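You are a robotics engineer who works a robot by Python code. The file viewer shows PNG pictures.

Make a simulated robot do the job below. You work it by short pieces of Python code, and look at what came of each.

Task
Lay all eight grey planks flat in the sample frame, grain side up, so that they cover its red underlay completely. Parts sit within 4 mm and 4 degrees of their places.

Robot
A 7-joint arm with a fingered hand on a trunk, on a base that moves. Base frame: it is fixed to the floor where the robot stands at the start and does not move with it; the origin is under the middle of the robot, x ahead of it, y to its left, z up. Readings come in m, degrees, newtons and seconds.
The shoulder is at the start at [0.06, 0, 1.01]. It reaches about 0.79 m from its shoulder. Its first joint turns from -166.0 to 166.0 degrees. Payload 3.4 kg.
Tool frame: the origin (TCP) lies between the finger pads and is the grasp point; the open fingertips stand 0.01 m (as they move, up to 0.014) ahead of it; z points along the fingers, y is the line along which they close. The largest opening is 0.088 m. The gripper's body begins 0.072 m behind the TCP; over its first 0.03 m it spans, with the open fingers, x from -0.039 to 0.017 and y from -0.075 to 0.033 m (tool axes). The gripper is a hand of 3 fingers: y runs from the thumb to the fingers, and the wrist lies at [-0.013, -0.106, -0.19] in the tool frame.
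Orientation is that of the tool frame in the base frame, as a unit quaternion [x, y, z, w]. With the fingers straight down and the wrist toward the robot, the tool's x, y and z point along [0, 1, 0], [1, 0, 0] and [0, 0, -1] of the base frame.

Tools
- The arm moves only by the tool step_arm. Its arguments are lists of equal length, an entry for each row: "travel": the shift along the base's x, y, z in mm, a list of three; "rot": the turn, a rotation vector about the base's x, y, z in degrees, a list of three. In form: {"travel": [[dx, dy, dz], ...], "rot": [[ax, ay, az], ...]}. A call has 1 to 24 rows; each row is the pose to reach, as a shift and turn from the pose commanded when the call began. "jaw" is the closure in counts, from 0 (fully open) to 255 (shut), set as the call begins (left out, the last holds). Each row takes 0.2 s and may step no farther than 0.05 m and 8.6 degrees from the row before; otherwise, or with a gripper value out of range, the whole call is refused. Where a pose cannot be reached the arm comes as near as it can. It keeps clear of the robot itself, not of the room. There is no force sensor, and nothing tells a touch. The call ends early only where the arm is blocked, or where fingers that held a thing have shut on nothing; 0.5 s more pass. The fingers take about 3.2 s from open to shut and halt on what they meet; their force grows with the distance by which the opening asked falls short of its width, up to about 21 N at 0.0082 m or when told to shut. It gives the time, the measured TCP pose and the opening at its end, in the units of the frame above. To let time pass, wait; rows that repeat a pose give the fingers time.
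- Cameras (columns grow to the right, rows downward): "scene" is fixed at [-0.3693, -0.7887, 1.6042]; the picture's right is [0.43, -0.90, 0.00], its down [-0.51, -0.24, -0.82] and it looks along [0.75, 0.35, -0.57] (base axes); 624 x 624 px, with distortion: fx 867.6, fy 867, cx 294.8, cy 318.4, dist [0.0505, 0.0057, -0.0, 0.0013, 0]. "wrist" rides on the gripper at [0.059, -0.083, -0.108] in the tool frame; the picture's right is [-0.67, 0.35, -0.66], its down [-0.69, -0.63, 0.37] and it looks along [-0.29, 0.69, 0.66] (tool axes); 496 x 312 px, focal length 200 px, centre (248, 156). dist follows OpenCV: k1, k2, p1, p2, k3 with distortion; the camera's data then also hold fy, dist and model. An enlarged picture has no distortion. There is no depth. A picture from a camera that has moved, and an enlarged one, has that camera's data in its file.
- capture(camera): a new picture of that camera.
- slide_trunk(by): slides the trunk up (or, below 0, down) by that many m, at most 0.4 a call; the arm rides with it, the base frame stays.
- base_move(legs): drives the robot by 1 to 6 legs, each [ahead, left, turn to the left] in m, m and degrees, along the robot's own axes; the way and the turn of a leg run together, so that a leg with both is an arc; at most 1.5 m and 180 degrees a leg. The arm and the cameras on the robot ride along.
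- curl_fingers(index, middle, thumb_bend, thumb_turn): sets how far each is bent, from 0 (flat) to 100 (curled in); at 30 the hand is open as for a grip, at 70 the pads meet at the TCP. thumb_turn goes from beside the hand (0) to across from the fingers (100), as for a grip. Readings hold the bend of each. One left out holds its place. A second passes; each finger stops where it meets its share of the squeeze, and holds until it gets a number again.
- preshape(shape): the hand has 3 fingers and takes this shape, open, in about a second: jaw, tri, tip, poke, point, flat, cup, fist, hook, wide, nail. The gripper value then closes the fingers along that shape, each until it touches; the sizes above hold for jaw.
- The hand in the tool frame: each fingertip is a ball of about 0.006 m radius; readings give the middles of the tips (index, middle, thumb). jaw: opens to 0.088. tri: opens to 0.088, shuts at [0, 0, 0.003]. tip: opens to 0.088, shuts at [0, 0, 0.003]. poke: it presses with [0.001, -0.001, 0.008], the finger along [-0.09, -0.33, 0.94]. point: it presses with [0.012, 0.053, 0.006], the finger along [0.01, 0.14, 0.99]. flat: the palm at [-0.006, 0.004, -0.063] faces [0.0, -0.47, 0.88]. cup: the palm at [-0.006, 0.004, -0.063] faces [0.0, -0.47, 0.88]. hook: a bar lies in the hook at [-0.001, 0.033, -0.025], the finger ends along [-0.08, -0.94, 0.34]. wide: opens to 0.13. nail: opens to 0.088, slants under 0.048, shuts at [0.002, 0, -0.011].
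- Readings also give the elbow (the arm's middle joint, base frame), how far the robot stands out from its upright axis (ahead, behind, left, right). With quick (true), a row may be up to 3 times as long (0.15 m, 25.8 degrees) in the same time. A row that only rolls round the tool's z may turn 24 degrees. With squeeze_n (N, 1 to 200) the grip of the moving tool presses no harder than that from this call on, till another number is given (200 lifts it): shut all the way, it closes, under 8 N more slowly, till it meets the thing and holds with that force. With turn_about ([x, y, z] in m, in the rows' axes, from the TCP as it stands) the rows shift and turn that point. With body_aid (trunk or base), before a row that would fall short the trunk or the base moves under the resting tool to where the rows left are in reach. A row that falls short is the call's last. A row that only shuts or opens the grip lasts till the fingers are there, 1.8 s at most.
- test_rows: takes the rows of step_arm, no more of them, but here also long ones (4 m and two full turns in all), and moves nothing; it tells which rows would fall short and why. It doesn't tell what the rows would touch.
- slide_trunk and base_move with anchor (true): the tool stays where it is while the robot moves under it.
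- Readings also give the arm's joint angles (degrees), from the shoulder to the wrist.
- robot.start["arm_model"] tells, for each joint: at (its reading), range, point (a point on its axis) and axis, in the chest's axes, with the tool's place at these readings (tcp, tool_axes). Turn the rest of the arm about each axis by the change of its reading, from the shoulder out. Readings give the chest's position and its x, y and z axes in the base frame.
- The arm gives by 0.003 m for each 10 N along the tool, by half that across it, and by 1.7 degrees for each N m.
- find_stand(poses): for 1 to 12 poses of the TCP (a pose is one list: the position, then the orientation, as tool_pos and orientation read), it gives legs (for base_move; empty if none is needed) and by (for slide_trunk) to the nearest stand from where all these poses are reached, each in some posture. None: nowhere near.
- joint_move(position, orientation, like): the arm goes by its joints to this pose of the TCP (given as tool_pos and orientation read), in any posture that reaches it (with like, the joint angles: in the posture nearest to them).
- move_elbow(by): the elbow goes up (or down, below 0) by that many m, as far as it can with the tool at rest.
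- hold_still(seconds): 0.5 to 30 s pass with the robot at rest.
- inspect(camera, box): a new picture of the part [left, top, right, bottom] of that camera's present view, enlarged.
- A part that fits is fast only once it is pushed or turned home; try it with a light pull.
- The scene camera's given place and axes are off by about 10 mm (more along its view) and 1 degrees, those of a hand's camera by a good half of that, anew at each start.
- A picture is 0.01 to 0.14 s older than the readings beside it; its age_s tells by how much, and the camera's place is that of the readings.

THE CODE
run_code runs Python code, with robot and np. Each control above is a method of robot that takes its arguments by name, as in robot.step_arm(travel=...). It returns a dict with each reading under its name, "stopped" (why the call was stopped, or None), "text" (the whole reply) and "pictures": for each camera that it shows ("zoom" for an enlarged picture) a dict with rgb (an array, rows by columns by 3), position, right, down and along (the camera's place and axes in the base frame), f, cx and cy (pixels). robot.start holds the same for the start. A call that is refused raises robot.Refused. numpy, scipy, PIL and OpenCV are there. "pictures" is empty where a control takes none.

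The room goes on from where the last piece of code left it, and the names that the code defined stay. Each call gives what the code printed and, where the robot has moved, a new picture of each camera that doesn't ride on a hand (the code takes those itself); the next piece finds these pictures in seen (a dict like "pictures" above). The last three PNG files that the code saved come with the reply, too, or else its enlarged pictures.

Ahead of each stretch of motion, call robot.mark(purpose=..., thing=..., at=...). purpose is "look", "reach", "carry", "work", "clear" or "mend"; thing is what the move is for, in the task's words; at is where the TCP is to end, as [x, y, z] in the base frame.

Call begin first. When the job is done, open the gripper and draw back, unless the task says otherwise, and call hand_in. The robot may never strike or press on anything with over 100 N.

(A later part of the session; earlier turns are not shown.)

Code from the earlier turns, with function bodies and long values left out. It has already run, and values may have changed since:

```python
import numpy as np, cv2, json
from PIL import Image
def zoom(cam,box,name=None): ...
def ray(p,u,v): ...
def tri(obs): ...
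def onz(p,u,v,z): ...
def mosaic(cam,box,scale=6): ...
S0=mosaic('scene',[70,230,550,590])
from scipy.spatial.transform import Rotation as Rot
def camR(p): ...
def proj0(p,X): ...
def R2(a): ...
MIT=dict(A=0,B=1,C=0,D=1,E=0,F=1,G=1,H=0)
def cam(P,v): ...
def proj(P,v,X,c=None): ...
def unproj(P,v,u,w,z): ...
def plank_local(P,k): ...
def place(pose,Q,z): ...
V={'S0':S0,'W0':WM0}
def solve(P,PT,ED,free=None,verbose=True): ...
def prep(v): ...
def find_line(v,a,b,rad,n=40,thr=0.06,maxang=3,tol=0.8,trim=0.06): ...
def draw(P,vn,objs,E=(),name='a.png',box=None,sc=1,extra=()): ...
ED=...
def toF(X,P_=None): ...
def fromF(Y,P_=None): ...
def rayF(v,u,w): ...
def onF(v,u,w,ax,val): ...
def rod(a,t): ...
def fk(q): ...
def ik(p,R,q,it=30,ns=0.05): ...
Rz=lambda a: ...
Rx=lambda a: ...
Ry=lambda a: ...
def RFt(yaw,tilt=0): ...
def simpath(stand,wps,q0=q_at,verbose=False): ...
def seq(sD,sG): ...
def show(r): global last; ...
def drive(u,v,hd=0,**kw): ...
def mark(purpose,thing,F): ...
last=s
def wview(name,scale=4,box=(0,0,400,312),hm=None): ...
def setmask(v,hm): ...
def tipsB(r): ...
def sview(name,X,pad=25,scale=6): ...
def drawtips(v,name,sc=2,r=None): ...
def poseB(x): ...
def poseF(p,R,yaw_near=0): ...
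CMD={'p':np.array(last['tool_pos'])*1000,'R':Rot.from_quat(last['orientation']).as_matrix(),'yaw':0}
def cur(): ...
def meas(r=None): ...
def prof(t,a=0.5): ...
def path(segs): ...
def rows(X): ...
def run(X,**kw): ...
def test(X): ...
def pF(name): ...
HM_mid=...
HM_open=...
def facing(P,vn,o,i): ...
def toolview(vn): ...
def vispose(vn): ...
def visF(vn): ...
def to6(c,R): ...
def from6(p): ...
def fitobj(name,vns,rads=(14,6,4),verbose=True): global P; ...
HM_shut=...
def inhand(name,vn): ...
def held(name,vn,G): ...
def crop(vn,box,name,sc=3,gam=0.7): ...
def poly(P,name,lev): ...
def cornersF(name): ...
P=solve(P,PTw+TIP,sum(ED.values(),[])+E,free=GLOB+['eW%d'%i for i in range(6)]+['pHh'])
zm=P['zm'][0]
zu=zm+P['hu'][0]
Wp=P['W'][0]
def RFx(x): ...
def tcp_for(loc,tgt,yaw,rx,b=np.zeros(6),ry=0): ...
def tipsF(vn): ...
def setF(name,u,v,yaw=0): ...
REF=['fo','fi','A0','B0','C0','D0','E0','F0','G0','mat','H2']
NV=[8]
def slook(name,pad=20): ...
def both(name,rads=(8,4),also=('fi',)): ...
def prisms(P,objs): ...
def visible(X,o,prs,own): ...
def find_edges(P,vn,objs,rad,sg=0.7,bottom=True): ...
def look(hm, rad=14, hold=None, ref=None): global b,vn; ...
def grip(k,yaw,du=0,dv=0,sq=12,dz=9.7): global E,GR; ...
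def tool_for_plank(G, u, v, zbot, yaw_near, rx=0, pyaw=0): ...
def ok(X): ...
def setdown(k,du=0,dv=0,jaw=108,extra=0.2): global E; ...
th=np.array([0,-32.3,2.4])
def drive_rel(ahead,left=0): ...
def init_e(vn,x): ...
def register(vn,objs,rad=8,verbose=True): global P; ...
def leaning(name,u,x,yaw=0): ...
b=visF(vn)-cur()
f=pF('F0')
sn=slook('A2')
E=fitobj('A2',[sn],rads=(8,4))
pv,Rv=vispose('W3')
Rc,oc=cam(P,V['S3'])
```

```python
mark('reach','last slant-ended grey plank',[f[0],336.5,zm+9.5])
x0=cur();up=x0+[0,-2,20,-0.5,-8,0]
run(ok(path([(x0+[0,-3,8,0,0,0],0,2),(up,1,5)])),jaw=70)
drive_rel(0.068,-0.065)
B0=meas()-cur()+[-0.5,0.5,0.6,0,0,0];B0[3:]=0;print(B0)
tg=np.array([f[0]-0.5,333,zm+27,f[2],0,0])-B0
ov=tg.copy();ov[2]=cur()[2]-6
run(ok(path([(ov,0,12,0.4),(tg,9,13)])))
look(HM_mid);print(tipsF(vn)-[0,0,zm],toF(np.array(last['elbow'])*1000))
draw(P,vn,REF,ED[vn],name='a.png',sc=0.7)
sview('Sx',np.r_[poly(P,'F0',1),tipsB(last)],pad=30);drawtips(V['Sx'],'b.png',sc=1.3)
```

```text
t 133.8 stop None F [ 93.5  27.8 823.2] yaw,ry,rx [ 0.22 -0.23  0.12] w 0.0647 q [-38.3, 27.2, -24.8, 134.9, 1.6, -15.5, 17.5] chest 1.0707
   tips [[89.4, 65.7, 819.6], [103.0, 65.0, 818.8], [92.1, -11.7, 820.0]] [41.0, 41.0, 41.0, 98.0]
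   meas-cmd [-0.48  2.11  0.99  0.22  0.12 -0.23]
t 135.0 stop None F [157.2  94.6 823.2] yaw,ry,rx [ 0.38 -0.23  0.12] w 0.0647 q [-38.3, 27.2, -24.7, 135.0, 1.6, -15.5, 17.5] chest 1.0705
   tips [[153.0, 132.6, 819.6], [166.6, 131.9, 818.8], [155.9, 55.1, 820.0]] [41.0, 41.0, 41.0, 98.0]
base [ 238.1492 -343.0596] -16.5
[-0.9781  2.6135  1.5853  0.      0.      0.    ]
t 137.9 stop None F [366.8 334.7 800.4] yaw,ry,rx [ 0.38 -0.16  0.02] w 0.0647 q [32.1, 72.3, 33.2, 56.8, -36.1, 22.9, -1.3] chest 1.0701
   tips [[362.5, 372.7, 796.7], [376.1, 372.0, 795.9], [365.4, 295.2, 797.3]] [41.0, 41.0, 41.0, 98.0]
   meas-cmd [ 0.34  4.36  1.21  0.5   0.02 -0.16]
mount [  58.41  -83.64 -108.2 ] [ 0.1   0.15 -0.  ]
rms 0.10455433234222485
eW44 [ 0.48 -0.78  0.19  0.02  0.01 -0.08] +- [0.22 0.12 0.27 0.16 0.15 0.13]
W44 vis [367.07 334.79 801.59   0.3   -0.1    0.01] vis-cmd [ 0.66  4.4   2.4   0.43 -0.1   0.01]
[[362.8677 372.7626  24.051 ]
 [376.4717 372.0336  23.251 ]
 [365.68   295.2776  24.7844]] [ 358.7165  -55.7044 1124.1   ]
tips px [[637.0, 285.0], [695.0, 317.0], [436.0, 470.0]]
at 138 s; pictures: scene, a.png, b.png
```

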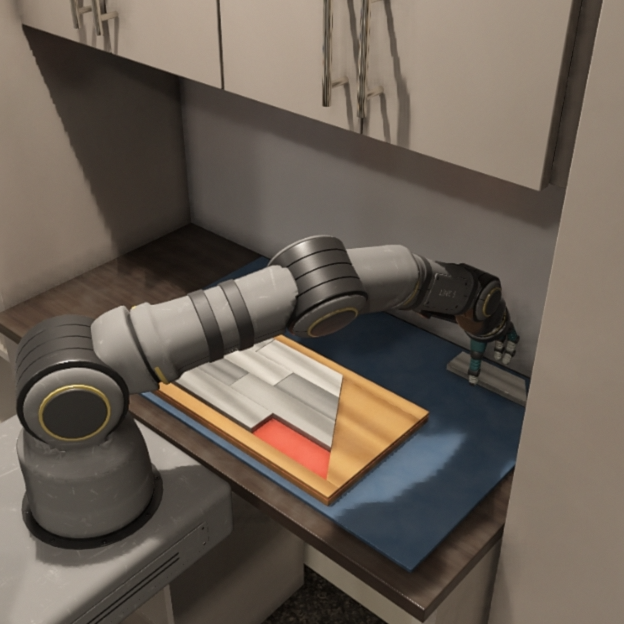

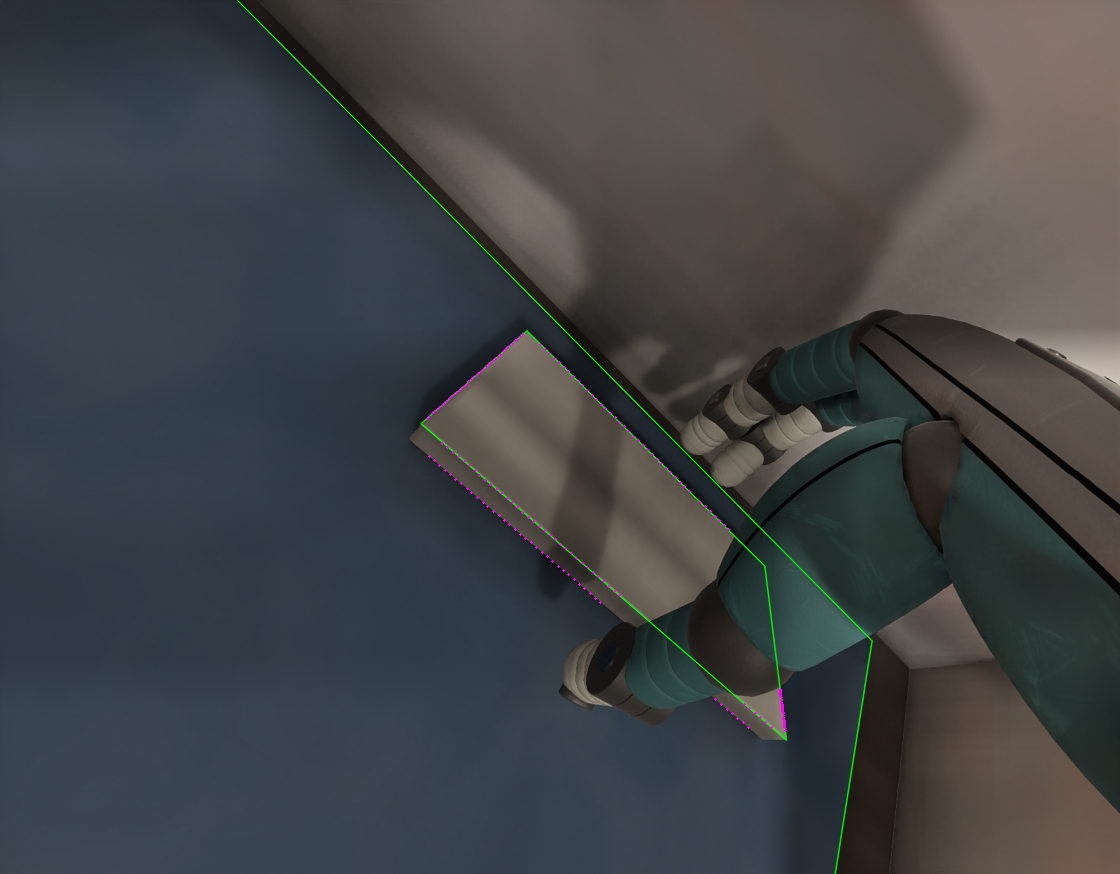

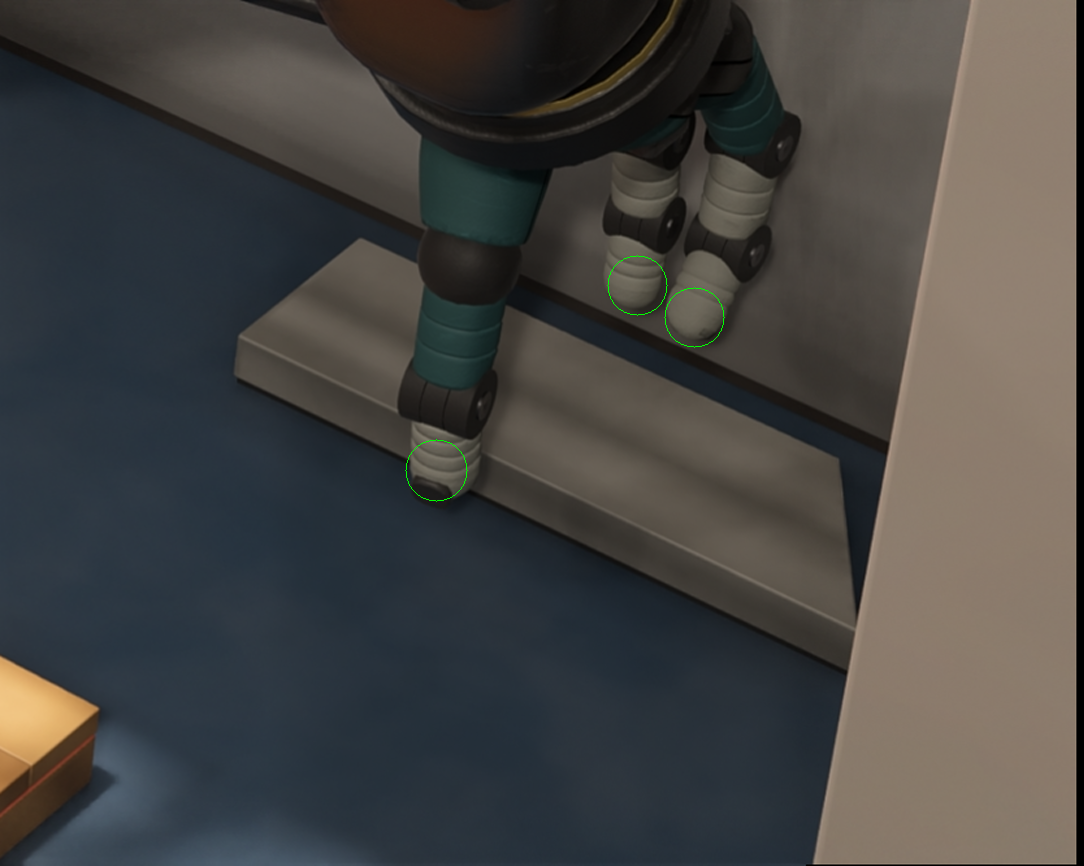

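```python
tg=np.array([f[0]-0.3,337.4,zm+9.4,f[2],0,0]);tg[:4]-=b[:4]
run(path([(np.r_[tg[:2],cur()[2],tg[3:]],0,2),(tg,0,4)]))
assert meas()[2]<zm+10.3
run(cur()[None],jaw=255,squeeze_n=12);print(last['fingertips'])
REF.remove('F0');P['pFg']=np.r_[fromF([f[0],meas()[1]+np.mean([last['fingertips'][0][1],last['fingertips'][1][1]]*1+[last['fingertips'][2][1]]*2)*1000]),P['pF0'][2],zm+4.93,0,0]
vn='W%d'%NV[0];NV[0]+=1;wview(vn,hm=HM_shut);init_e(vn,meas()+[-0.3,0.3,0.7,0,0,0])
E=both('Fg',rads=(16,8,4));GR=inhand('Fg',vn)
```

```text
t 139.2 stop None F [365.8 337.1 781.4] yaw,ry,rx [-0.19  0.07 -0.09] w 0.0647 q [30.7, 75.4, 32.1, 54.0, -36.2, 22.0, -1.0] chest 1.0701
   tips [[362.0, 375.1, 777.6], [375.6, 374.2, 776.8], [364.1, 297.6, 778.4]] [41.0, 41.0, 41.0, 98.0]
   meas-cmd [ 0.87  4.09  0.63  0.35 -0.09  0.07]
t 140.9 stop None F [365.8 337.1 781. ] yaw,ry,rx [-0.19  0.07 -0.09] w 0.0387 q [30.7, 75.4, 32.1, 53.9, -36.2, 22.0, -1.0] chest 1.0701
   tips [[361.7, 362.1, 778.1], [374.7, 362.1, 778.0], [366.5, 309.8, 777.9]] [53.0, 53.0, 52.0, 100.0]
   meas-cmd [ 0.87  4.09  0.23  0.35 -0.09  0.07]
[[0.0042, 0.025, 0.0029], [-0.0088, 0.0251, 0.0029], [-0.0008, -0.0273, 0.0031]]
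mount [  59.56  -82.41 -108.  ] [-0.14 -0.2  -0.03]
rms 0.36360068215040964
pFg [ 693.81 -588.48 -107.19  778.32    0.29    0.08] +- [0.11 0.05 0.1  0.11 0.18 0.11]
Fg top [[302.8, 314.8, 783.2], [442.4, 313.5, 783.0], [413.1, 358.2, 783.3], [303.2, 359.2, 783.5]] yaw -0.55 | underside over underlay [-12.6 -12.8 -12.5 -12.4]
in hand [ 0.15 -0.94  3.38] [-0.36  0.01  0.38]
at 141 s; pictures: scene, a.png, b.png
```

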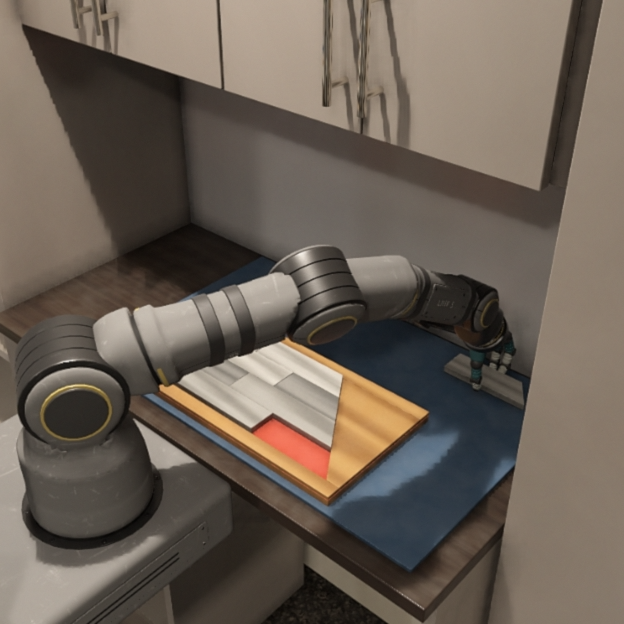

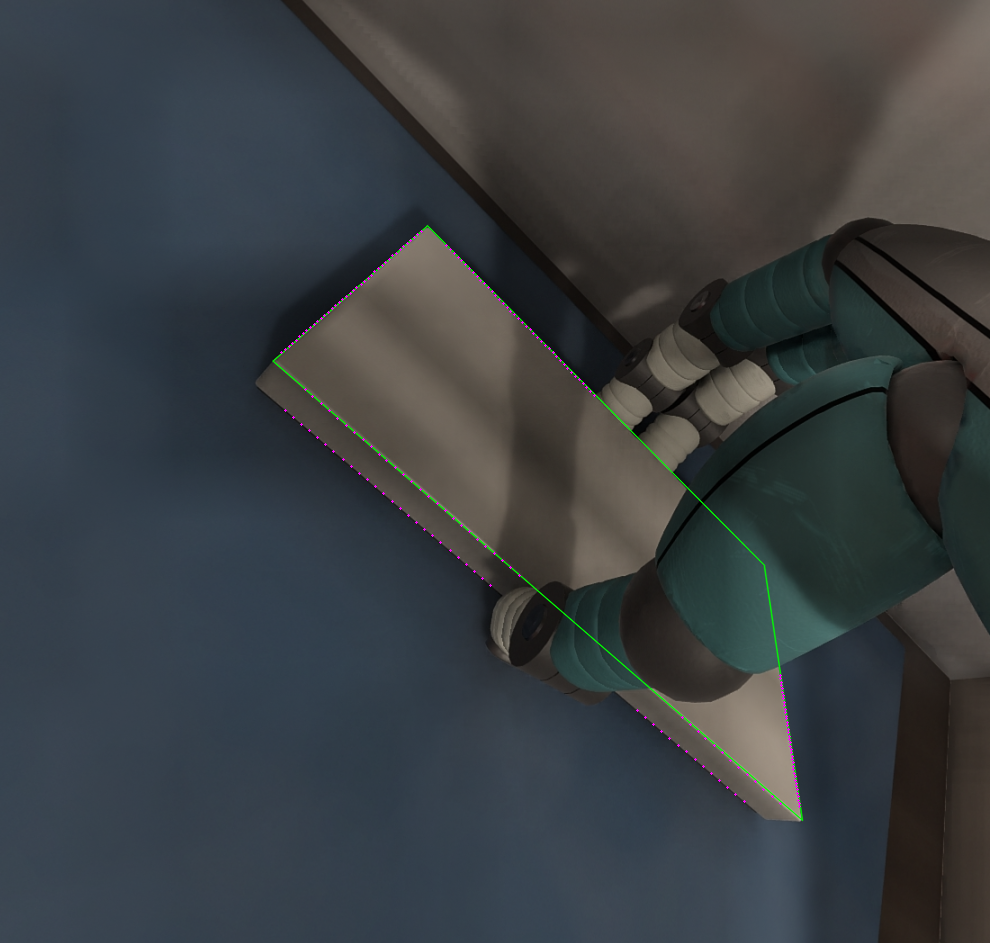

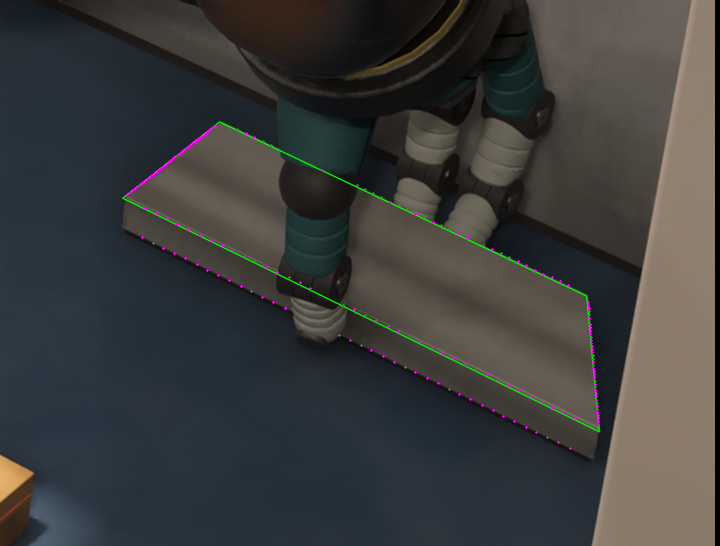

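```python
B0=np.array([-0.3,3.0,1.5,0.3,0,0])
tg=tool_for_plank(GR,191.7+3+P['LF'][0]/2,Wp/2-16.5,15,0)-B0
mark('carry','last slant-ended grey plank',tg[:3]-[0,0,9])
up=cur()+[0,-8,42,0,0,0]
run(ok(path([(up,0,4)])))
assert last['width']>0.034
drive_rel(-0.08,0.05)
ov=tg.copy();ov[2]=up[2]-3
run(ok(path([(ov,0,12,0.4),(tg,9,13)])))
look(HM_shut,hold=('Fh',GR));E=both('Fh',rads=(14,7,4),also=('fi','A2'));GR=inhand('Fh',vn)
test(np.array([tg-[0,0,9,0,0,0],tcp_for(th,[254,-24,zu+13],0,8,B0),tcp_for(th,[253,-2,zu+13],0,8,B0)]))
```

```text
t 142.3 stop None F [363.9 330.3 823.5] yaw,ry,rx [-0.19  0.   -0.  ] w 0.0382 q [32.7, 67.3, 32.3, 61.4, -35.1, 23.0, 0.5] chest 1.0701
   tips [[359.1, 354.2, 820.6], [374.4, 355.4, 820.2], [364.6, 303.0, 820.4]] [53.0, 53.0, 52.0, 100.0]
   meas-cmd [-1.08  5.35  0.73  0.35  0.    0.  ]
t 143.7 stop None F [314.  249.  824.3] yaw,ry,rx [-0.03 -0.07  0.09] w 0.0382 q [32.7, 67.3, 32.3, 61.3, -35.1, 23.0, 0.5] chest 1.0701
   tips [[309.1, 272.9, 821.4], [324.4, 274.1, 821.1], [314.8, 221.8, 821.2]] [53.0, 53.0, 52.0, 100.0]
base [ 188.3476 -419.8345] -16.6
t 146.7 stop None F [256.7   8.8 808.2] yaw,ry,rx [ 0.29 -0.18 -0.14] w 0.0381 q [23.8, 28.3, 6.6, 134.6, -25.1, -19.6, 7.2] chest 1.0701
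   tips [[251.7, 32.5, 805.2], [267.0, 33.9, 804.9], [257.6, -18.5, 805.2]] [53.0, 53.0, 52.0, 100.0]
   meas-cmd [-0.86  5.14  0.43  0.23 -0.14 -0.18]
mount [  58.42  -83.05 -107.29] [ 0.03  0.11 -0.1 ]
rms 0.1351482780816071
eW46 [ 0.22 -0.1  -0.7   0.   -0.07  0.05] +- [0.13 0.38 0.25 0.11 0.06 0.08]
W46 vis [256.33   9.2  807.72   0.43  -0.11  -0.05] vis-cmd [-1.2   5.56 -0.05  0.37 -0.11 -0.05]
rms 0.2938610379013041
pFh [ 409.89 -389.98 -106.02  804.7     0.2     0.67] +- [0.09 0.05 0.08 0.1  0.17 0.09]
Fh top [[194.4, -15.3, 810.3], [334.1, -13.8, 808.6], [303.8, 30.3, 809.1], [193.9, 29.1, 810.4]] yaw 0.62 | underside over underlay [14.5 12.8 13.3 14.6]
in hand [-0.15 -1.63  3.03] [0.19 0.73 0.3 ]
every row is in reach
fingertips at the last pose, as now bent (base frame): [[0.459, -0.394, 0.803], [0.456, -0.409, 0.803], [0.409, -0.385, 0.796]]
at 147 s; pictures: scene, a.png, b.png
```

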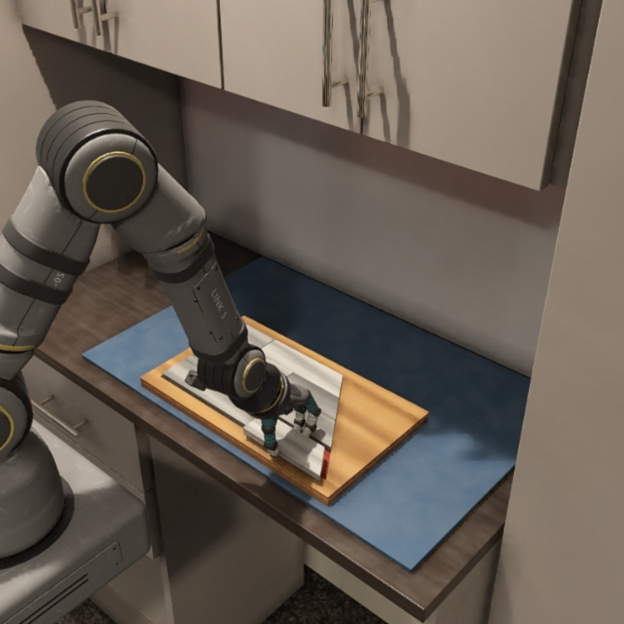

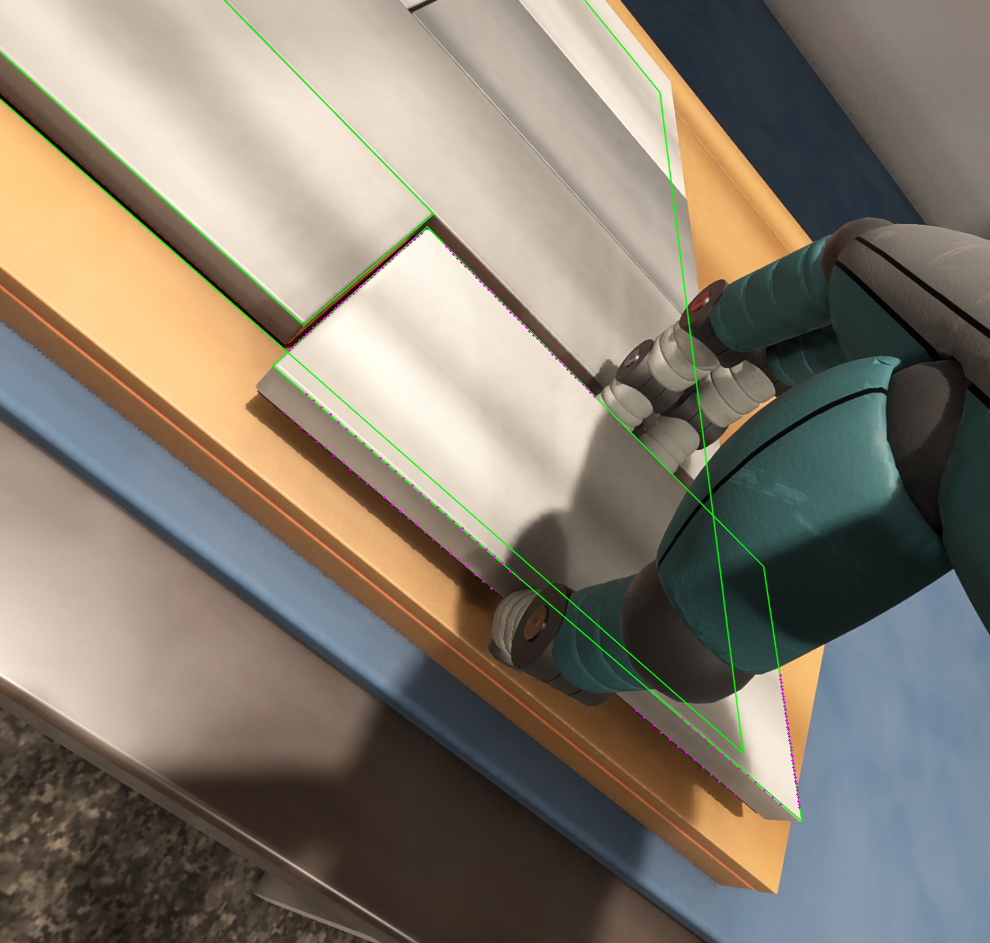

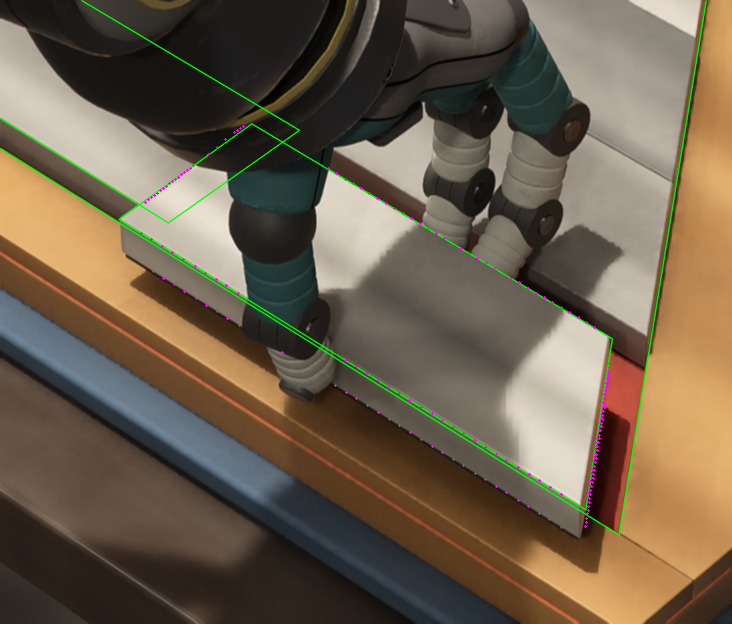

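```python
x0=cur();x1=x0+[0,-2,0,-0.6,0,0];x2=x1+[0,0,-7.6,0,0,0];x3=x2+[-4.2,0,0,0,0,0]
run(ok(path([(x1,0,2),(x2,0,4),(x3,3,7)])))
setF('A2',95.4,24.7)
look(HM_shut,hold=('Fh',GR),ref=[o for o in REF if o!='A2']);E=both('Fh',rads=(10,6,4),also=('fi','A2'));GR=inhand('Fh',vn);print(tipsF(vn)-[0,0,zu])
sview('Sa',poly(P,'A2',1),pad=15);E=fitobj('A2',[vn,'Sa'],rads=(6,4));cornersF('A2');draw(P,'Sa',[],E,name='c.png',sc=1.3)
```

```text
t 148.5 stop None F [253.7   7.7 800.4] yaw,ry,rx [-0.19 -0.09 -0.07] w 0.0381 q [21.5, 29.6, 5.1, 134.9, -22.1, -21.4, 5.6] chest 1.0701
   tips [[248.9, 31.5, 797.5], [264.2, 32.7, 797.1], [254.8, -19.8, 797.9]] [53.0, 53.0, 52.0, 100.0]
   meas-cmd [ 0.34  6.03  0.23  0.35 -0.07 -0.09]
t: 148.5
tool_pos: [0.4108, -0.3873, 0.8004]
orientation: [0.803, 0.596, -0.001, 0.0]
width: 0.0381
shape: jaw
bend: [53.0, 53.0, 52.0, 100.0]
fingertips: [[0.0049, 0.0238, 0.0029], [-0.0104, 0.0251, 0.0033], [-0.0012, -0.0275, 0.0025]]
joint angles: [21.5, 29.6, 5.1, 134.9, -22.1, -21.4, 5.6]
elbow: [0.1998, -0.3157, 1.2793]
joints allow a turn about the tool's z of: [40.0, -20.0]
trunk travel left (down, up): [-0.544, 0.046]
robot x, y, heading: [0.02, -0.2023, -16.6]
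stands out: [0.483, 0.279, 0.275, 0.267]
chest position: [0.0176, -0.2014, 1.0701]
chest axes: [[0.9588, -0.284, 0.0003], [0.284, 0.9588, -0.0003], [-0.0002, 0.0003, 1.0]]
Traceback (most recent call last):
  File "code64", line 3, in <module>
    run(ok(path([(x1,0,2),(x2,0,4),(x3,3,7)])))
    ~~~^^^^^^^^^^^^^^^^^^^^^^^^^^^^^^^^^^^^^^^^
  File "code15", line 34, in run
    if r['stopped'] or np.linalg.norm((meas()-cur())[:3])>6: print(r['text']);raise RuntimeError('stopped or short')
                                                                              ^^^^^^^^^^^^^^^^^^^^^^^^^^^^^^^^^^^^^^
RuntimeError: stopped or short
at 148 s; pictures: scene
```

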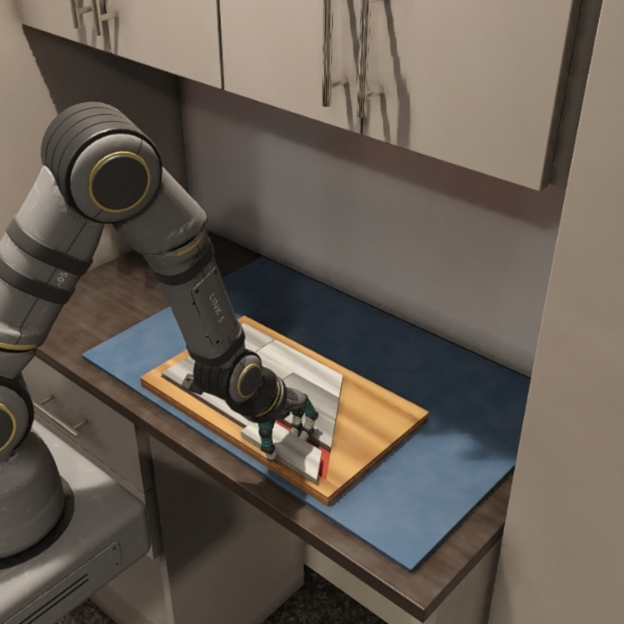

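```python
CMD['p'],CMD['R']=poseB(cur()+[0,5.5,0.5,0.3,0,0])
setF('A2',95.7,24.7)
look(HM_shut,hold=('Fh',GR),ref=[o for o in REF if o!='A2']);E=both('Fh',rads=(10,6,4),also=('fi','A2'));GR=inhand('Fh',vn);print(tipsF(vn)-[0,0,zu])
sview('Sa',poly(P,'A2',1),pad=15);E=fitobj('A2',[vn,'Sa'],rads=(6,4));cornersF('A2');draw(P,'Sa',[],E,name='c.png',sc=1.3)
```

```text
mount [  59.75  -84.18 -107.1 ] [ 0.03 -0.08 -0.12]
rms 0.19273368666439816
eW47 [ 0.56 -0.32 -0.17  0.02 -0.04 -0.01] +- [0.14 0.39 0.24 0.12 0.06 0.08]
W47 vis [252.43   7.38 800.45  -0.09  -0.07  -0.14] vis-cmd [-0.9   0.23 -0.22  0.15 -0.07 -0.14]
rms 0.3010612092882827
pFh [ 409.12 -385.84 -106.99  797.39    0.21    0.06] +- [0.09 0.05 0.08 0.1  0.17 0.09]
Fh top [[190.2, -16.2, 802.3], [329.9, -17.0, 802.2], [300.4, 27.5, 802.3], [190.5, 28.2, 802.5]] yaw -0.35 | underside over underlay [6.5 6.3 6.5 6.6]
in hand [-0.32 -1.72  3.07] [-0.26  0.2   0.28]
[[247.5776  31.1799  13.4842]
 [262.8806  32.455   13.121 ]
 [253.5945 -20.1292  13.9649]]
rms 0.4719050035704946
pA2 [ 472.43 -240.94 -106.77] +- [0.08 0.1  0.09]
A2 top [[0.8, 2.8, 795.8], [190.6, 2.4, 795.8], [190.7, 46.8, 795.8], [0.9, 47.2, 795.8]] yaw -0.14 | underside over underlay [0. 0. 0. 0.]
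at 148 s; pictures: a.png, b.png, c.png
```

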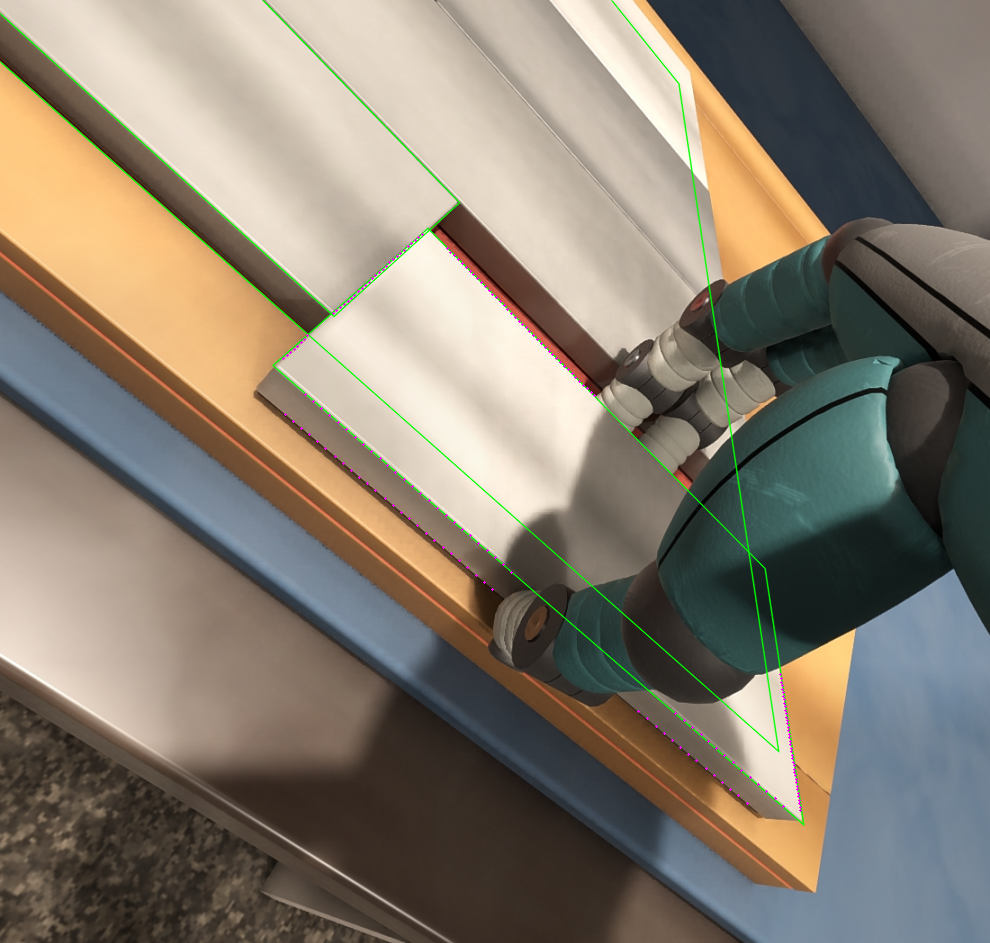

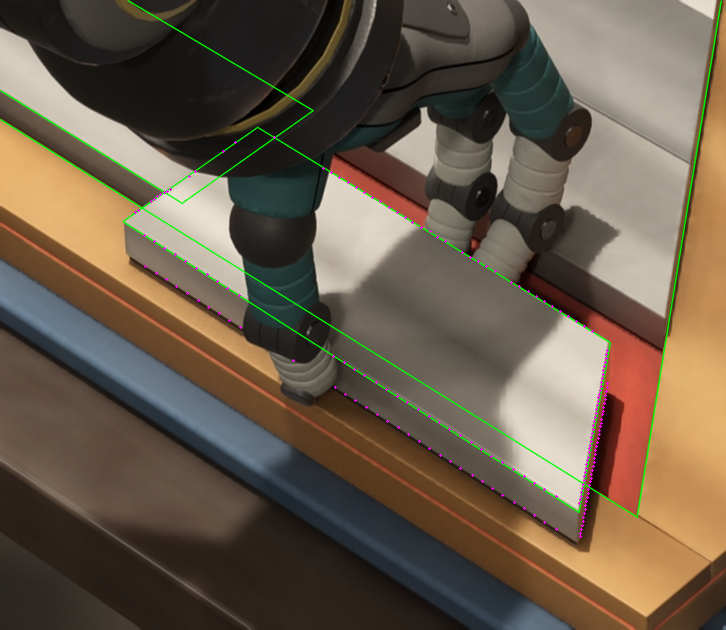

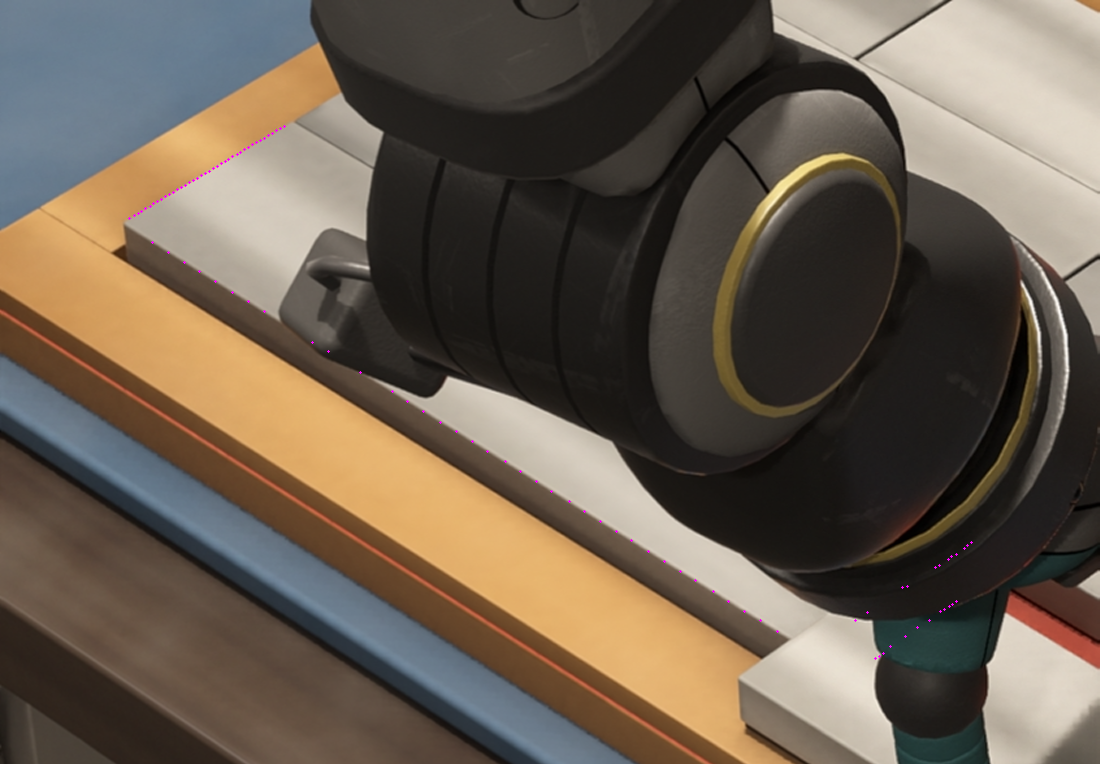

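```python
run(cur()[None],jaw=108)
leaning('F1',252.9,16.5)
look(HM_mid,hold=('F1',None));E=both('F1',rads=(12,6,4),also=('fi','A2'));print(tipsF(vn)-[0,0,zu])
```

```text
t 149.6 stop None F [253.5   7.6 800.6] yaw,ry,rx [-0.19 -0.09 -0.07] w 0.0509 q [21.5, 29.6, 5.1, 135.0, -22.1, -21.3, 5.6] chest 1.0701
   tips [[248.9, 38.4, 797.1], [262.8, 38.8, 796.4], [253.4, -24.9, 797.8]] [47.0, 47.0, 47.0, 100.0]
   meas-cmd [ 0.14  0.47 -0.07  0.05 -0.07 -0.09]
mount [  59.85  -84.21 -107.  ] [ 0.04 -0.07 -0.13]
rms 0.13450970178748156
eW48 [ 0.52 -0.48 -0.18  0.03 -0.04 -0.03] +- [0.14 0.4  0.23 0.11 0.05 0.08]
W48 vis [252.29   7.29 800.52  -0.1   -0.09  -0.13] vis-cmd [-1.05  0.15 -0.15  0.15 -0.09 -0.13]
rms 0.23254062617539412
pF1 [ 410.3  -386.33 -106.78  795.    -13.03   -0.  ] +- [0.11 0.06 0.15 0.13 0.13 0.14]
F1 top [[190.4, -13.5, 804.8], [330.1, -13.8, 804.8], [300.5, 29.5, 794.8], [190.5, 29.8, 794.8]] yaw -0.14 | underside over underlay [ 9.2  9.2 -0.8 -0.8]
[[247.6447  38.0926  12.9372]
 [261.5469  38.4682  12.2672]
 [252.2364 -25.2141  13.7416]]
at 150 s; pictures: scene, a.png, b.png
```

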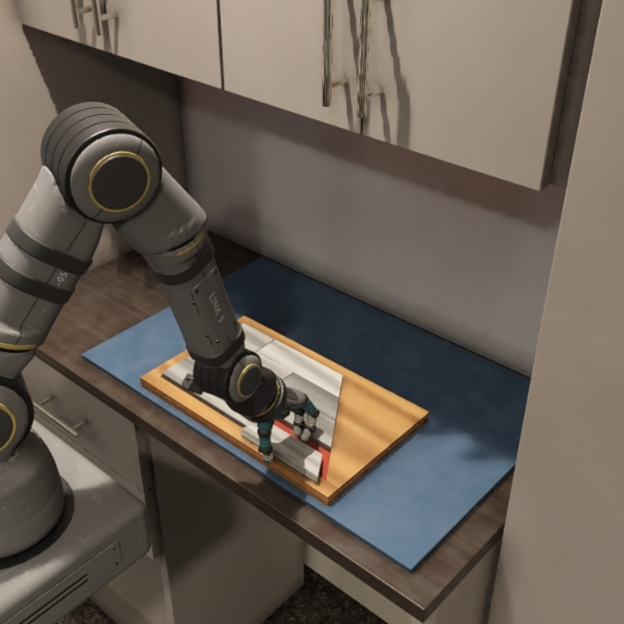

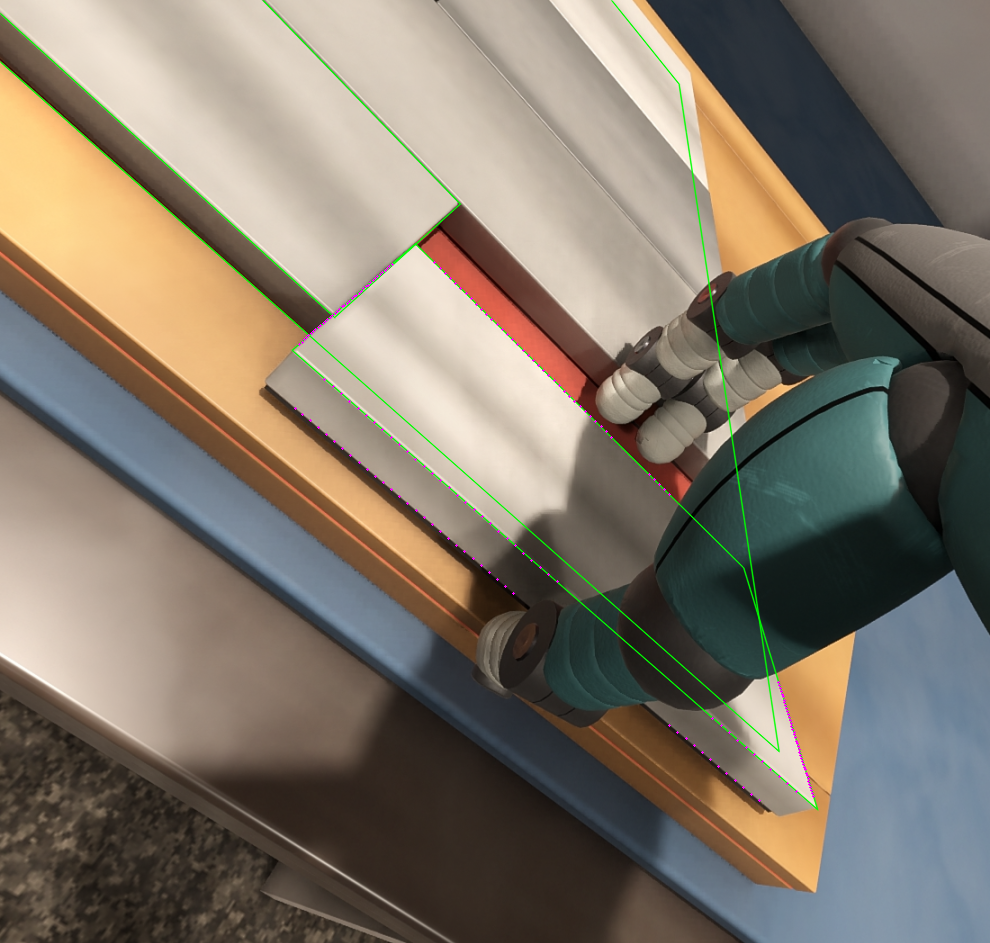

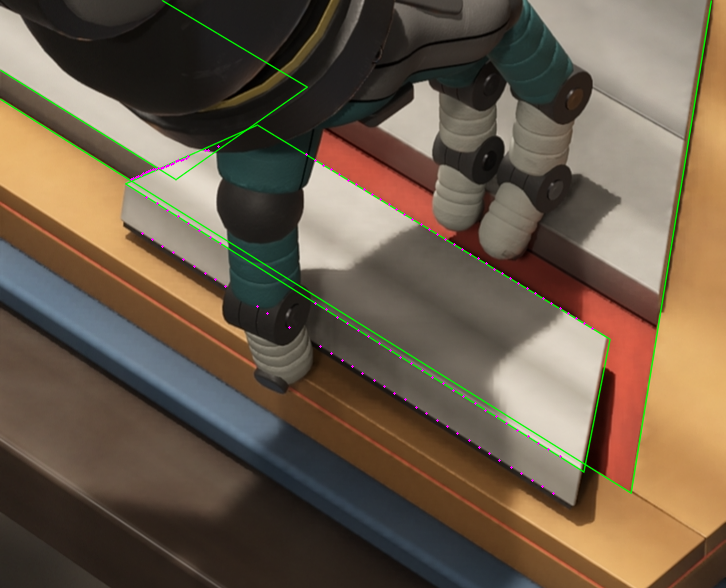

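```python
x1=tcp_for(th,[253.4,-24.5,zu+14.2],0,9,b);x2=tcp_for(th,[253.0,-2.3,zu+14],0,9,b)
mark('work','last slant-ended grey plank',x2[:3])
run(ok(path([(x1,0,3),(x2,2,10,0.3)])))
print(last['fingertips'])
setF('F2',252.8,24.3)
look(HM_mid,hold=('F2',None));sn=slook('F2');print(tipsF(vn)-[0,0,zu])
draw(P,vn,['F2'],name='a.png',box=(200,200,1400,1248),sc=0.9);draw(P,sn,['F2'],name='b.png',sc=1.3)
```

```text
t 151.9 stop None F [251.8  28.3 804.9] yaw,ry,rx [-0.09  0.14  8.83] w 0.0509 q [21.1, 32.2, 4.1, 135.4, -20.2, -33.4, 3.4] chest 1.0701
   tips [[247.1, 59.3, 806.2], [261.0, 59.8, 805.5], [251.7, -3.4, 797.1]] [47.0, 47.0, 47.0, 100.0]
   meas-cmd [-2.26 -0.78 -0.7  -0.09 -0.17  0.14]
[[0.0047, 0.0308, 0.0035], [-0.0092, 0.0312, 0.0042], [0.0, -0.0325, 0.0028]]
mount [  59.05  -82.74 -108.13] [-0.08 -0.04 -0.  ]
rms 0.16630351748847225
eW49 [ 0.13 -1.58 -0.37 -0.06 -0.04 -0.07] +- [0.11 0.48 0.25 0.11 0.06 0.08]
W49 vis [252.67  29.28 806.    -0.15   8.97   0.05] vis-cmd [-1.38  0.2   0.4  -0.15 -0.03  0.05]
[[248.0524  60.2594  23.3264]
 [261.9528  60.7293  22.6801]
 [252.5862  -2.3864  14.1381]]
at 152 s; pictures: scene, a.png, b.png
```

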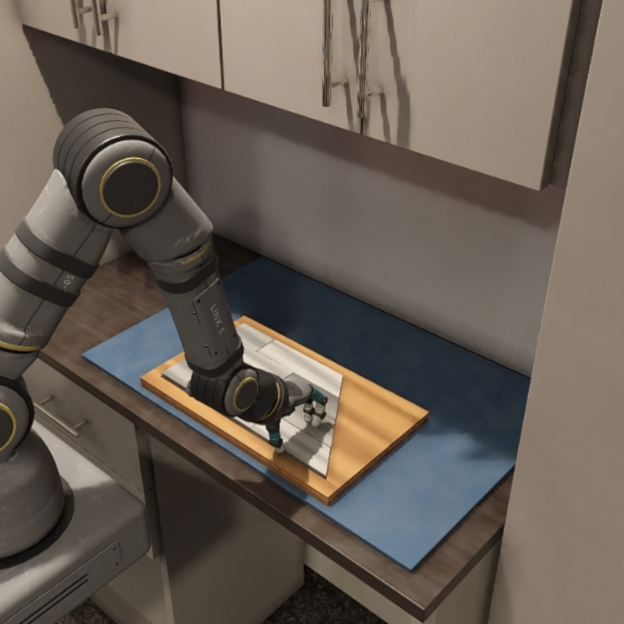

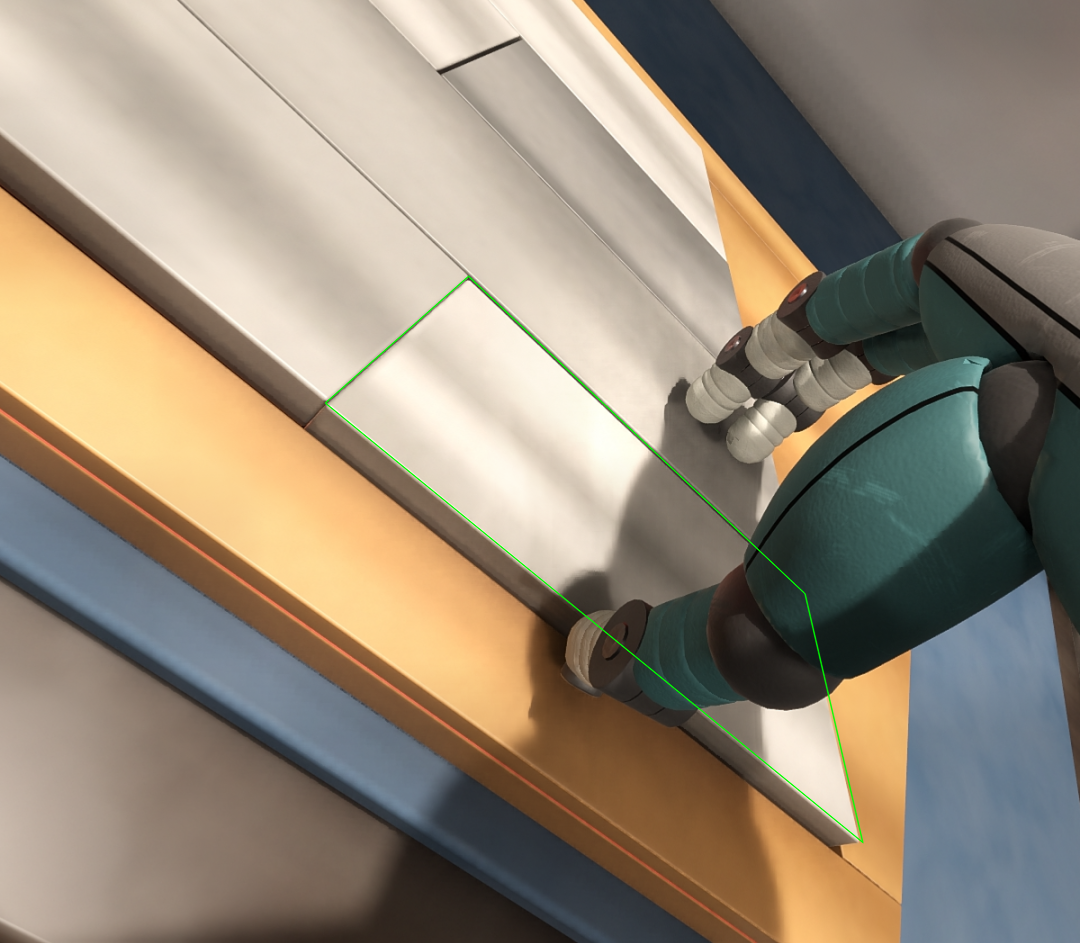

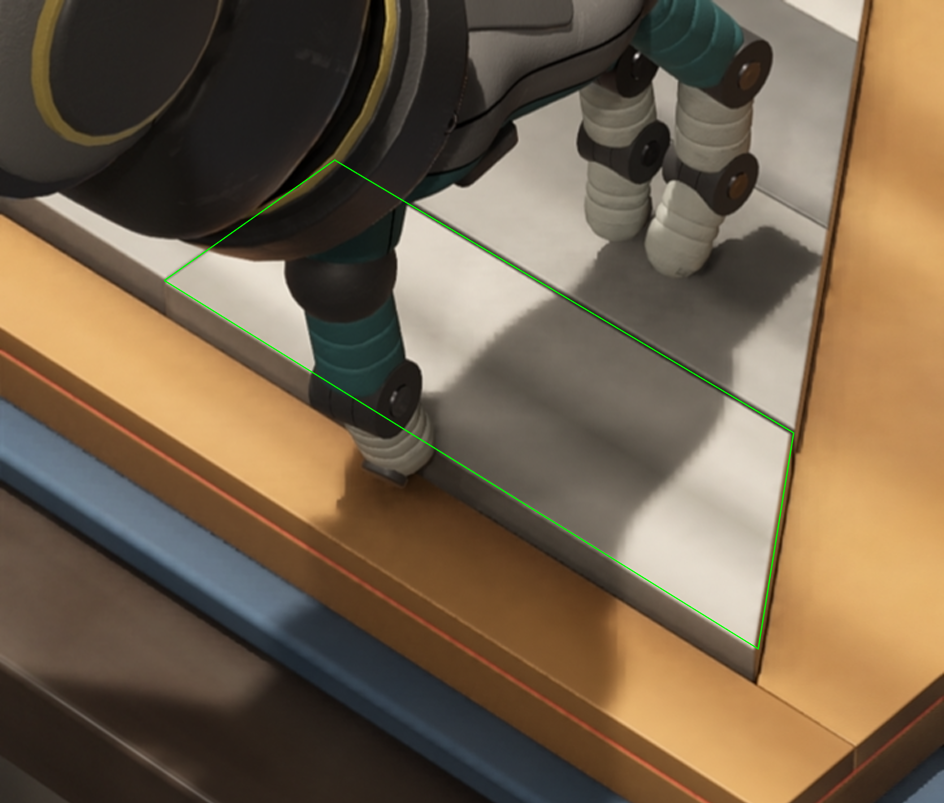

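```python
REF.append('F2')
x0=cur();end=np.array([140,45,960,0,0,0.])
mark('clear','grey planks in the sample frame',end[:3])
run(ok(path([(x0+[0,-4,30,0,0,0],0,4),(end,2,11)])),jaw=0)
look(HM_open)
sview('Sf',poly(P,'fo',1),pad=15)
Image.fromarray(V['Sf']['rgb']).resize((V['Sf']['rgb'].shape[1]*3//4,V['Sf']['rgb'].shape[0]*3//4),Image.LANCZOS).save('a.png')
Image.fromarray(V[vn]['rgb']).resize((1280,998),Image.LANCZOS).save('b.png')
E=find_edges(P,'Sf',['fo'],6);Q=solve(P,[],E,free=['fr'],verbose=False);print('frame moved by',(Q['fr']-P['fr']).round(2))
for k in 'HDEGCBAF':
    fitobj(k+'2',[vn,'Sf'],rads=(5,4),verbose=False);cornersF(k+'2')
draw(P,'Sf',[k+'2' for k in MIT],name='c.png',sc=0.75)
```

```text
t 154.7 stop None F [138.9  46.5 960.7] yaw,ry,rx [-0.03  0.02  0.16] w 0.082 q [-19.5, 3.0, -13.1, 128.1, -15.5, 12.5, 20.9] chest 1.0701
   tips [[133.2, 96.3, 958.7], [148.2, 96.8, 957.7], [138.4, -4.1, 959.2]] [30.0, 30.0, 36.0, 97.0]
   meas-cmd [-1.06  1.55  0.7  -0.03  0.16  0.02]
mount [  58.47  -83.8  -106.71] [ 0.15 -0.02 -0.15]
rms 0.25909910889896093
eW50 [1.03 0.38 1.33 0.01 0.13 0.04] +- [0.26 0.41 0.22 0.1  0.09 0.04]
W50 vis [138.03  46.71 961.65   0.16  -0.11  -0.02] vis-cmd [-1.97  1.71  1.65  0.16 -0.11 -0.02]
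frame moved by [-0.01  0.05  0.02]
H2 top [[0.3, 136.1, 795.8], [69.7, 136.2, 795.8], [69.6, 180.6, 795.8], [0.2, 180.5, 795.8]] yaw 0.1 | underside over underlay [0. 0. 0. 0.]
D2 top [[70.0, 136.3, 795.8], [240.0, 136.3, 795.8], [210.3, 180.7, 795.8], [70.0, 180.7, 795.8]] yaw -0.0 | underside over underlay [0. 0. 0. 0.]
E2 top [[0.3, 91.4, 795.8], [150.1, 91.6, 795.8], [150.1, 136.0, 795.8], [0.3, 135.8, 795.8]] yaw 0.07 | underside over underlay [0. 0. 0. 0.]
G2 top [[150.8, 90.9, 795.8], [270.2, 92.0, 795.8], [240.1, 136.1, 795.8], [150.4, 135.3, 795.8]] yaw 0.5 | underside over underlay [0. 0. 0. 0.]
C2 top [[1.0, 47.3, 795.8], [100.8, 47.3, 795.8], [100.8, 91.7, 795.8], [1.0, 91.7, 795.8]] yaw -0.02 | underside over underlay [0. 0. 0. 0.]
B2 top [[99.9, 47.4, 795.8], [299.7, 47.3, 795.8], [270.0, 91.7, 795.8], [99.9, 91.8, 795.8]] yaw -0.03 | underside over underlay [0. 0. 0. 0.]
A2 top [[0.7, 3.2, 795.8], [190.5, 2.5, 795.8], [190.6, 46.9, 795.8], [0.8, 47.5, 795.8]] yaw -0.19 | underside over underlay [0. 0. 0. 0.]
F2 top [[190.0, 2.1, 795.8], [329.6, 1.6, 795.8], [300.0, 46.1, 795.8], [190.1, 46.5, 795.8]] yaw -0.18 | underside over underlay [0. 0. 0. 0.]
at 159 s; pictures: scene, a.png, b.png, c.png
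```

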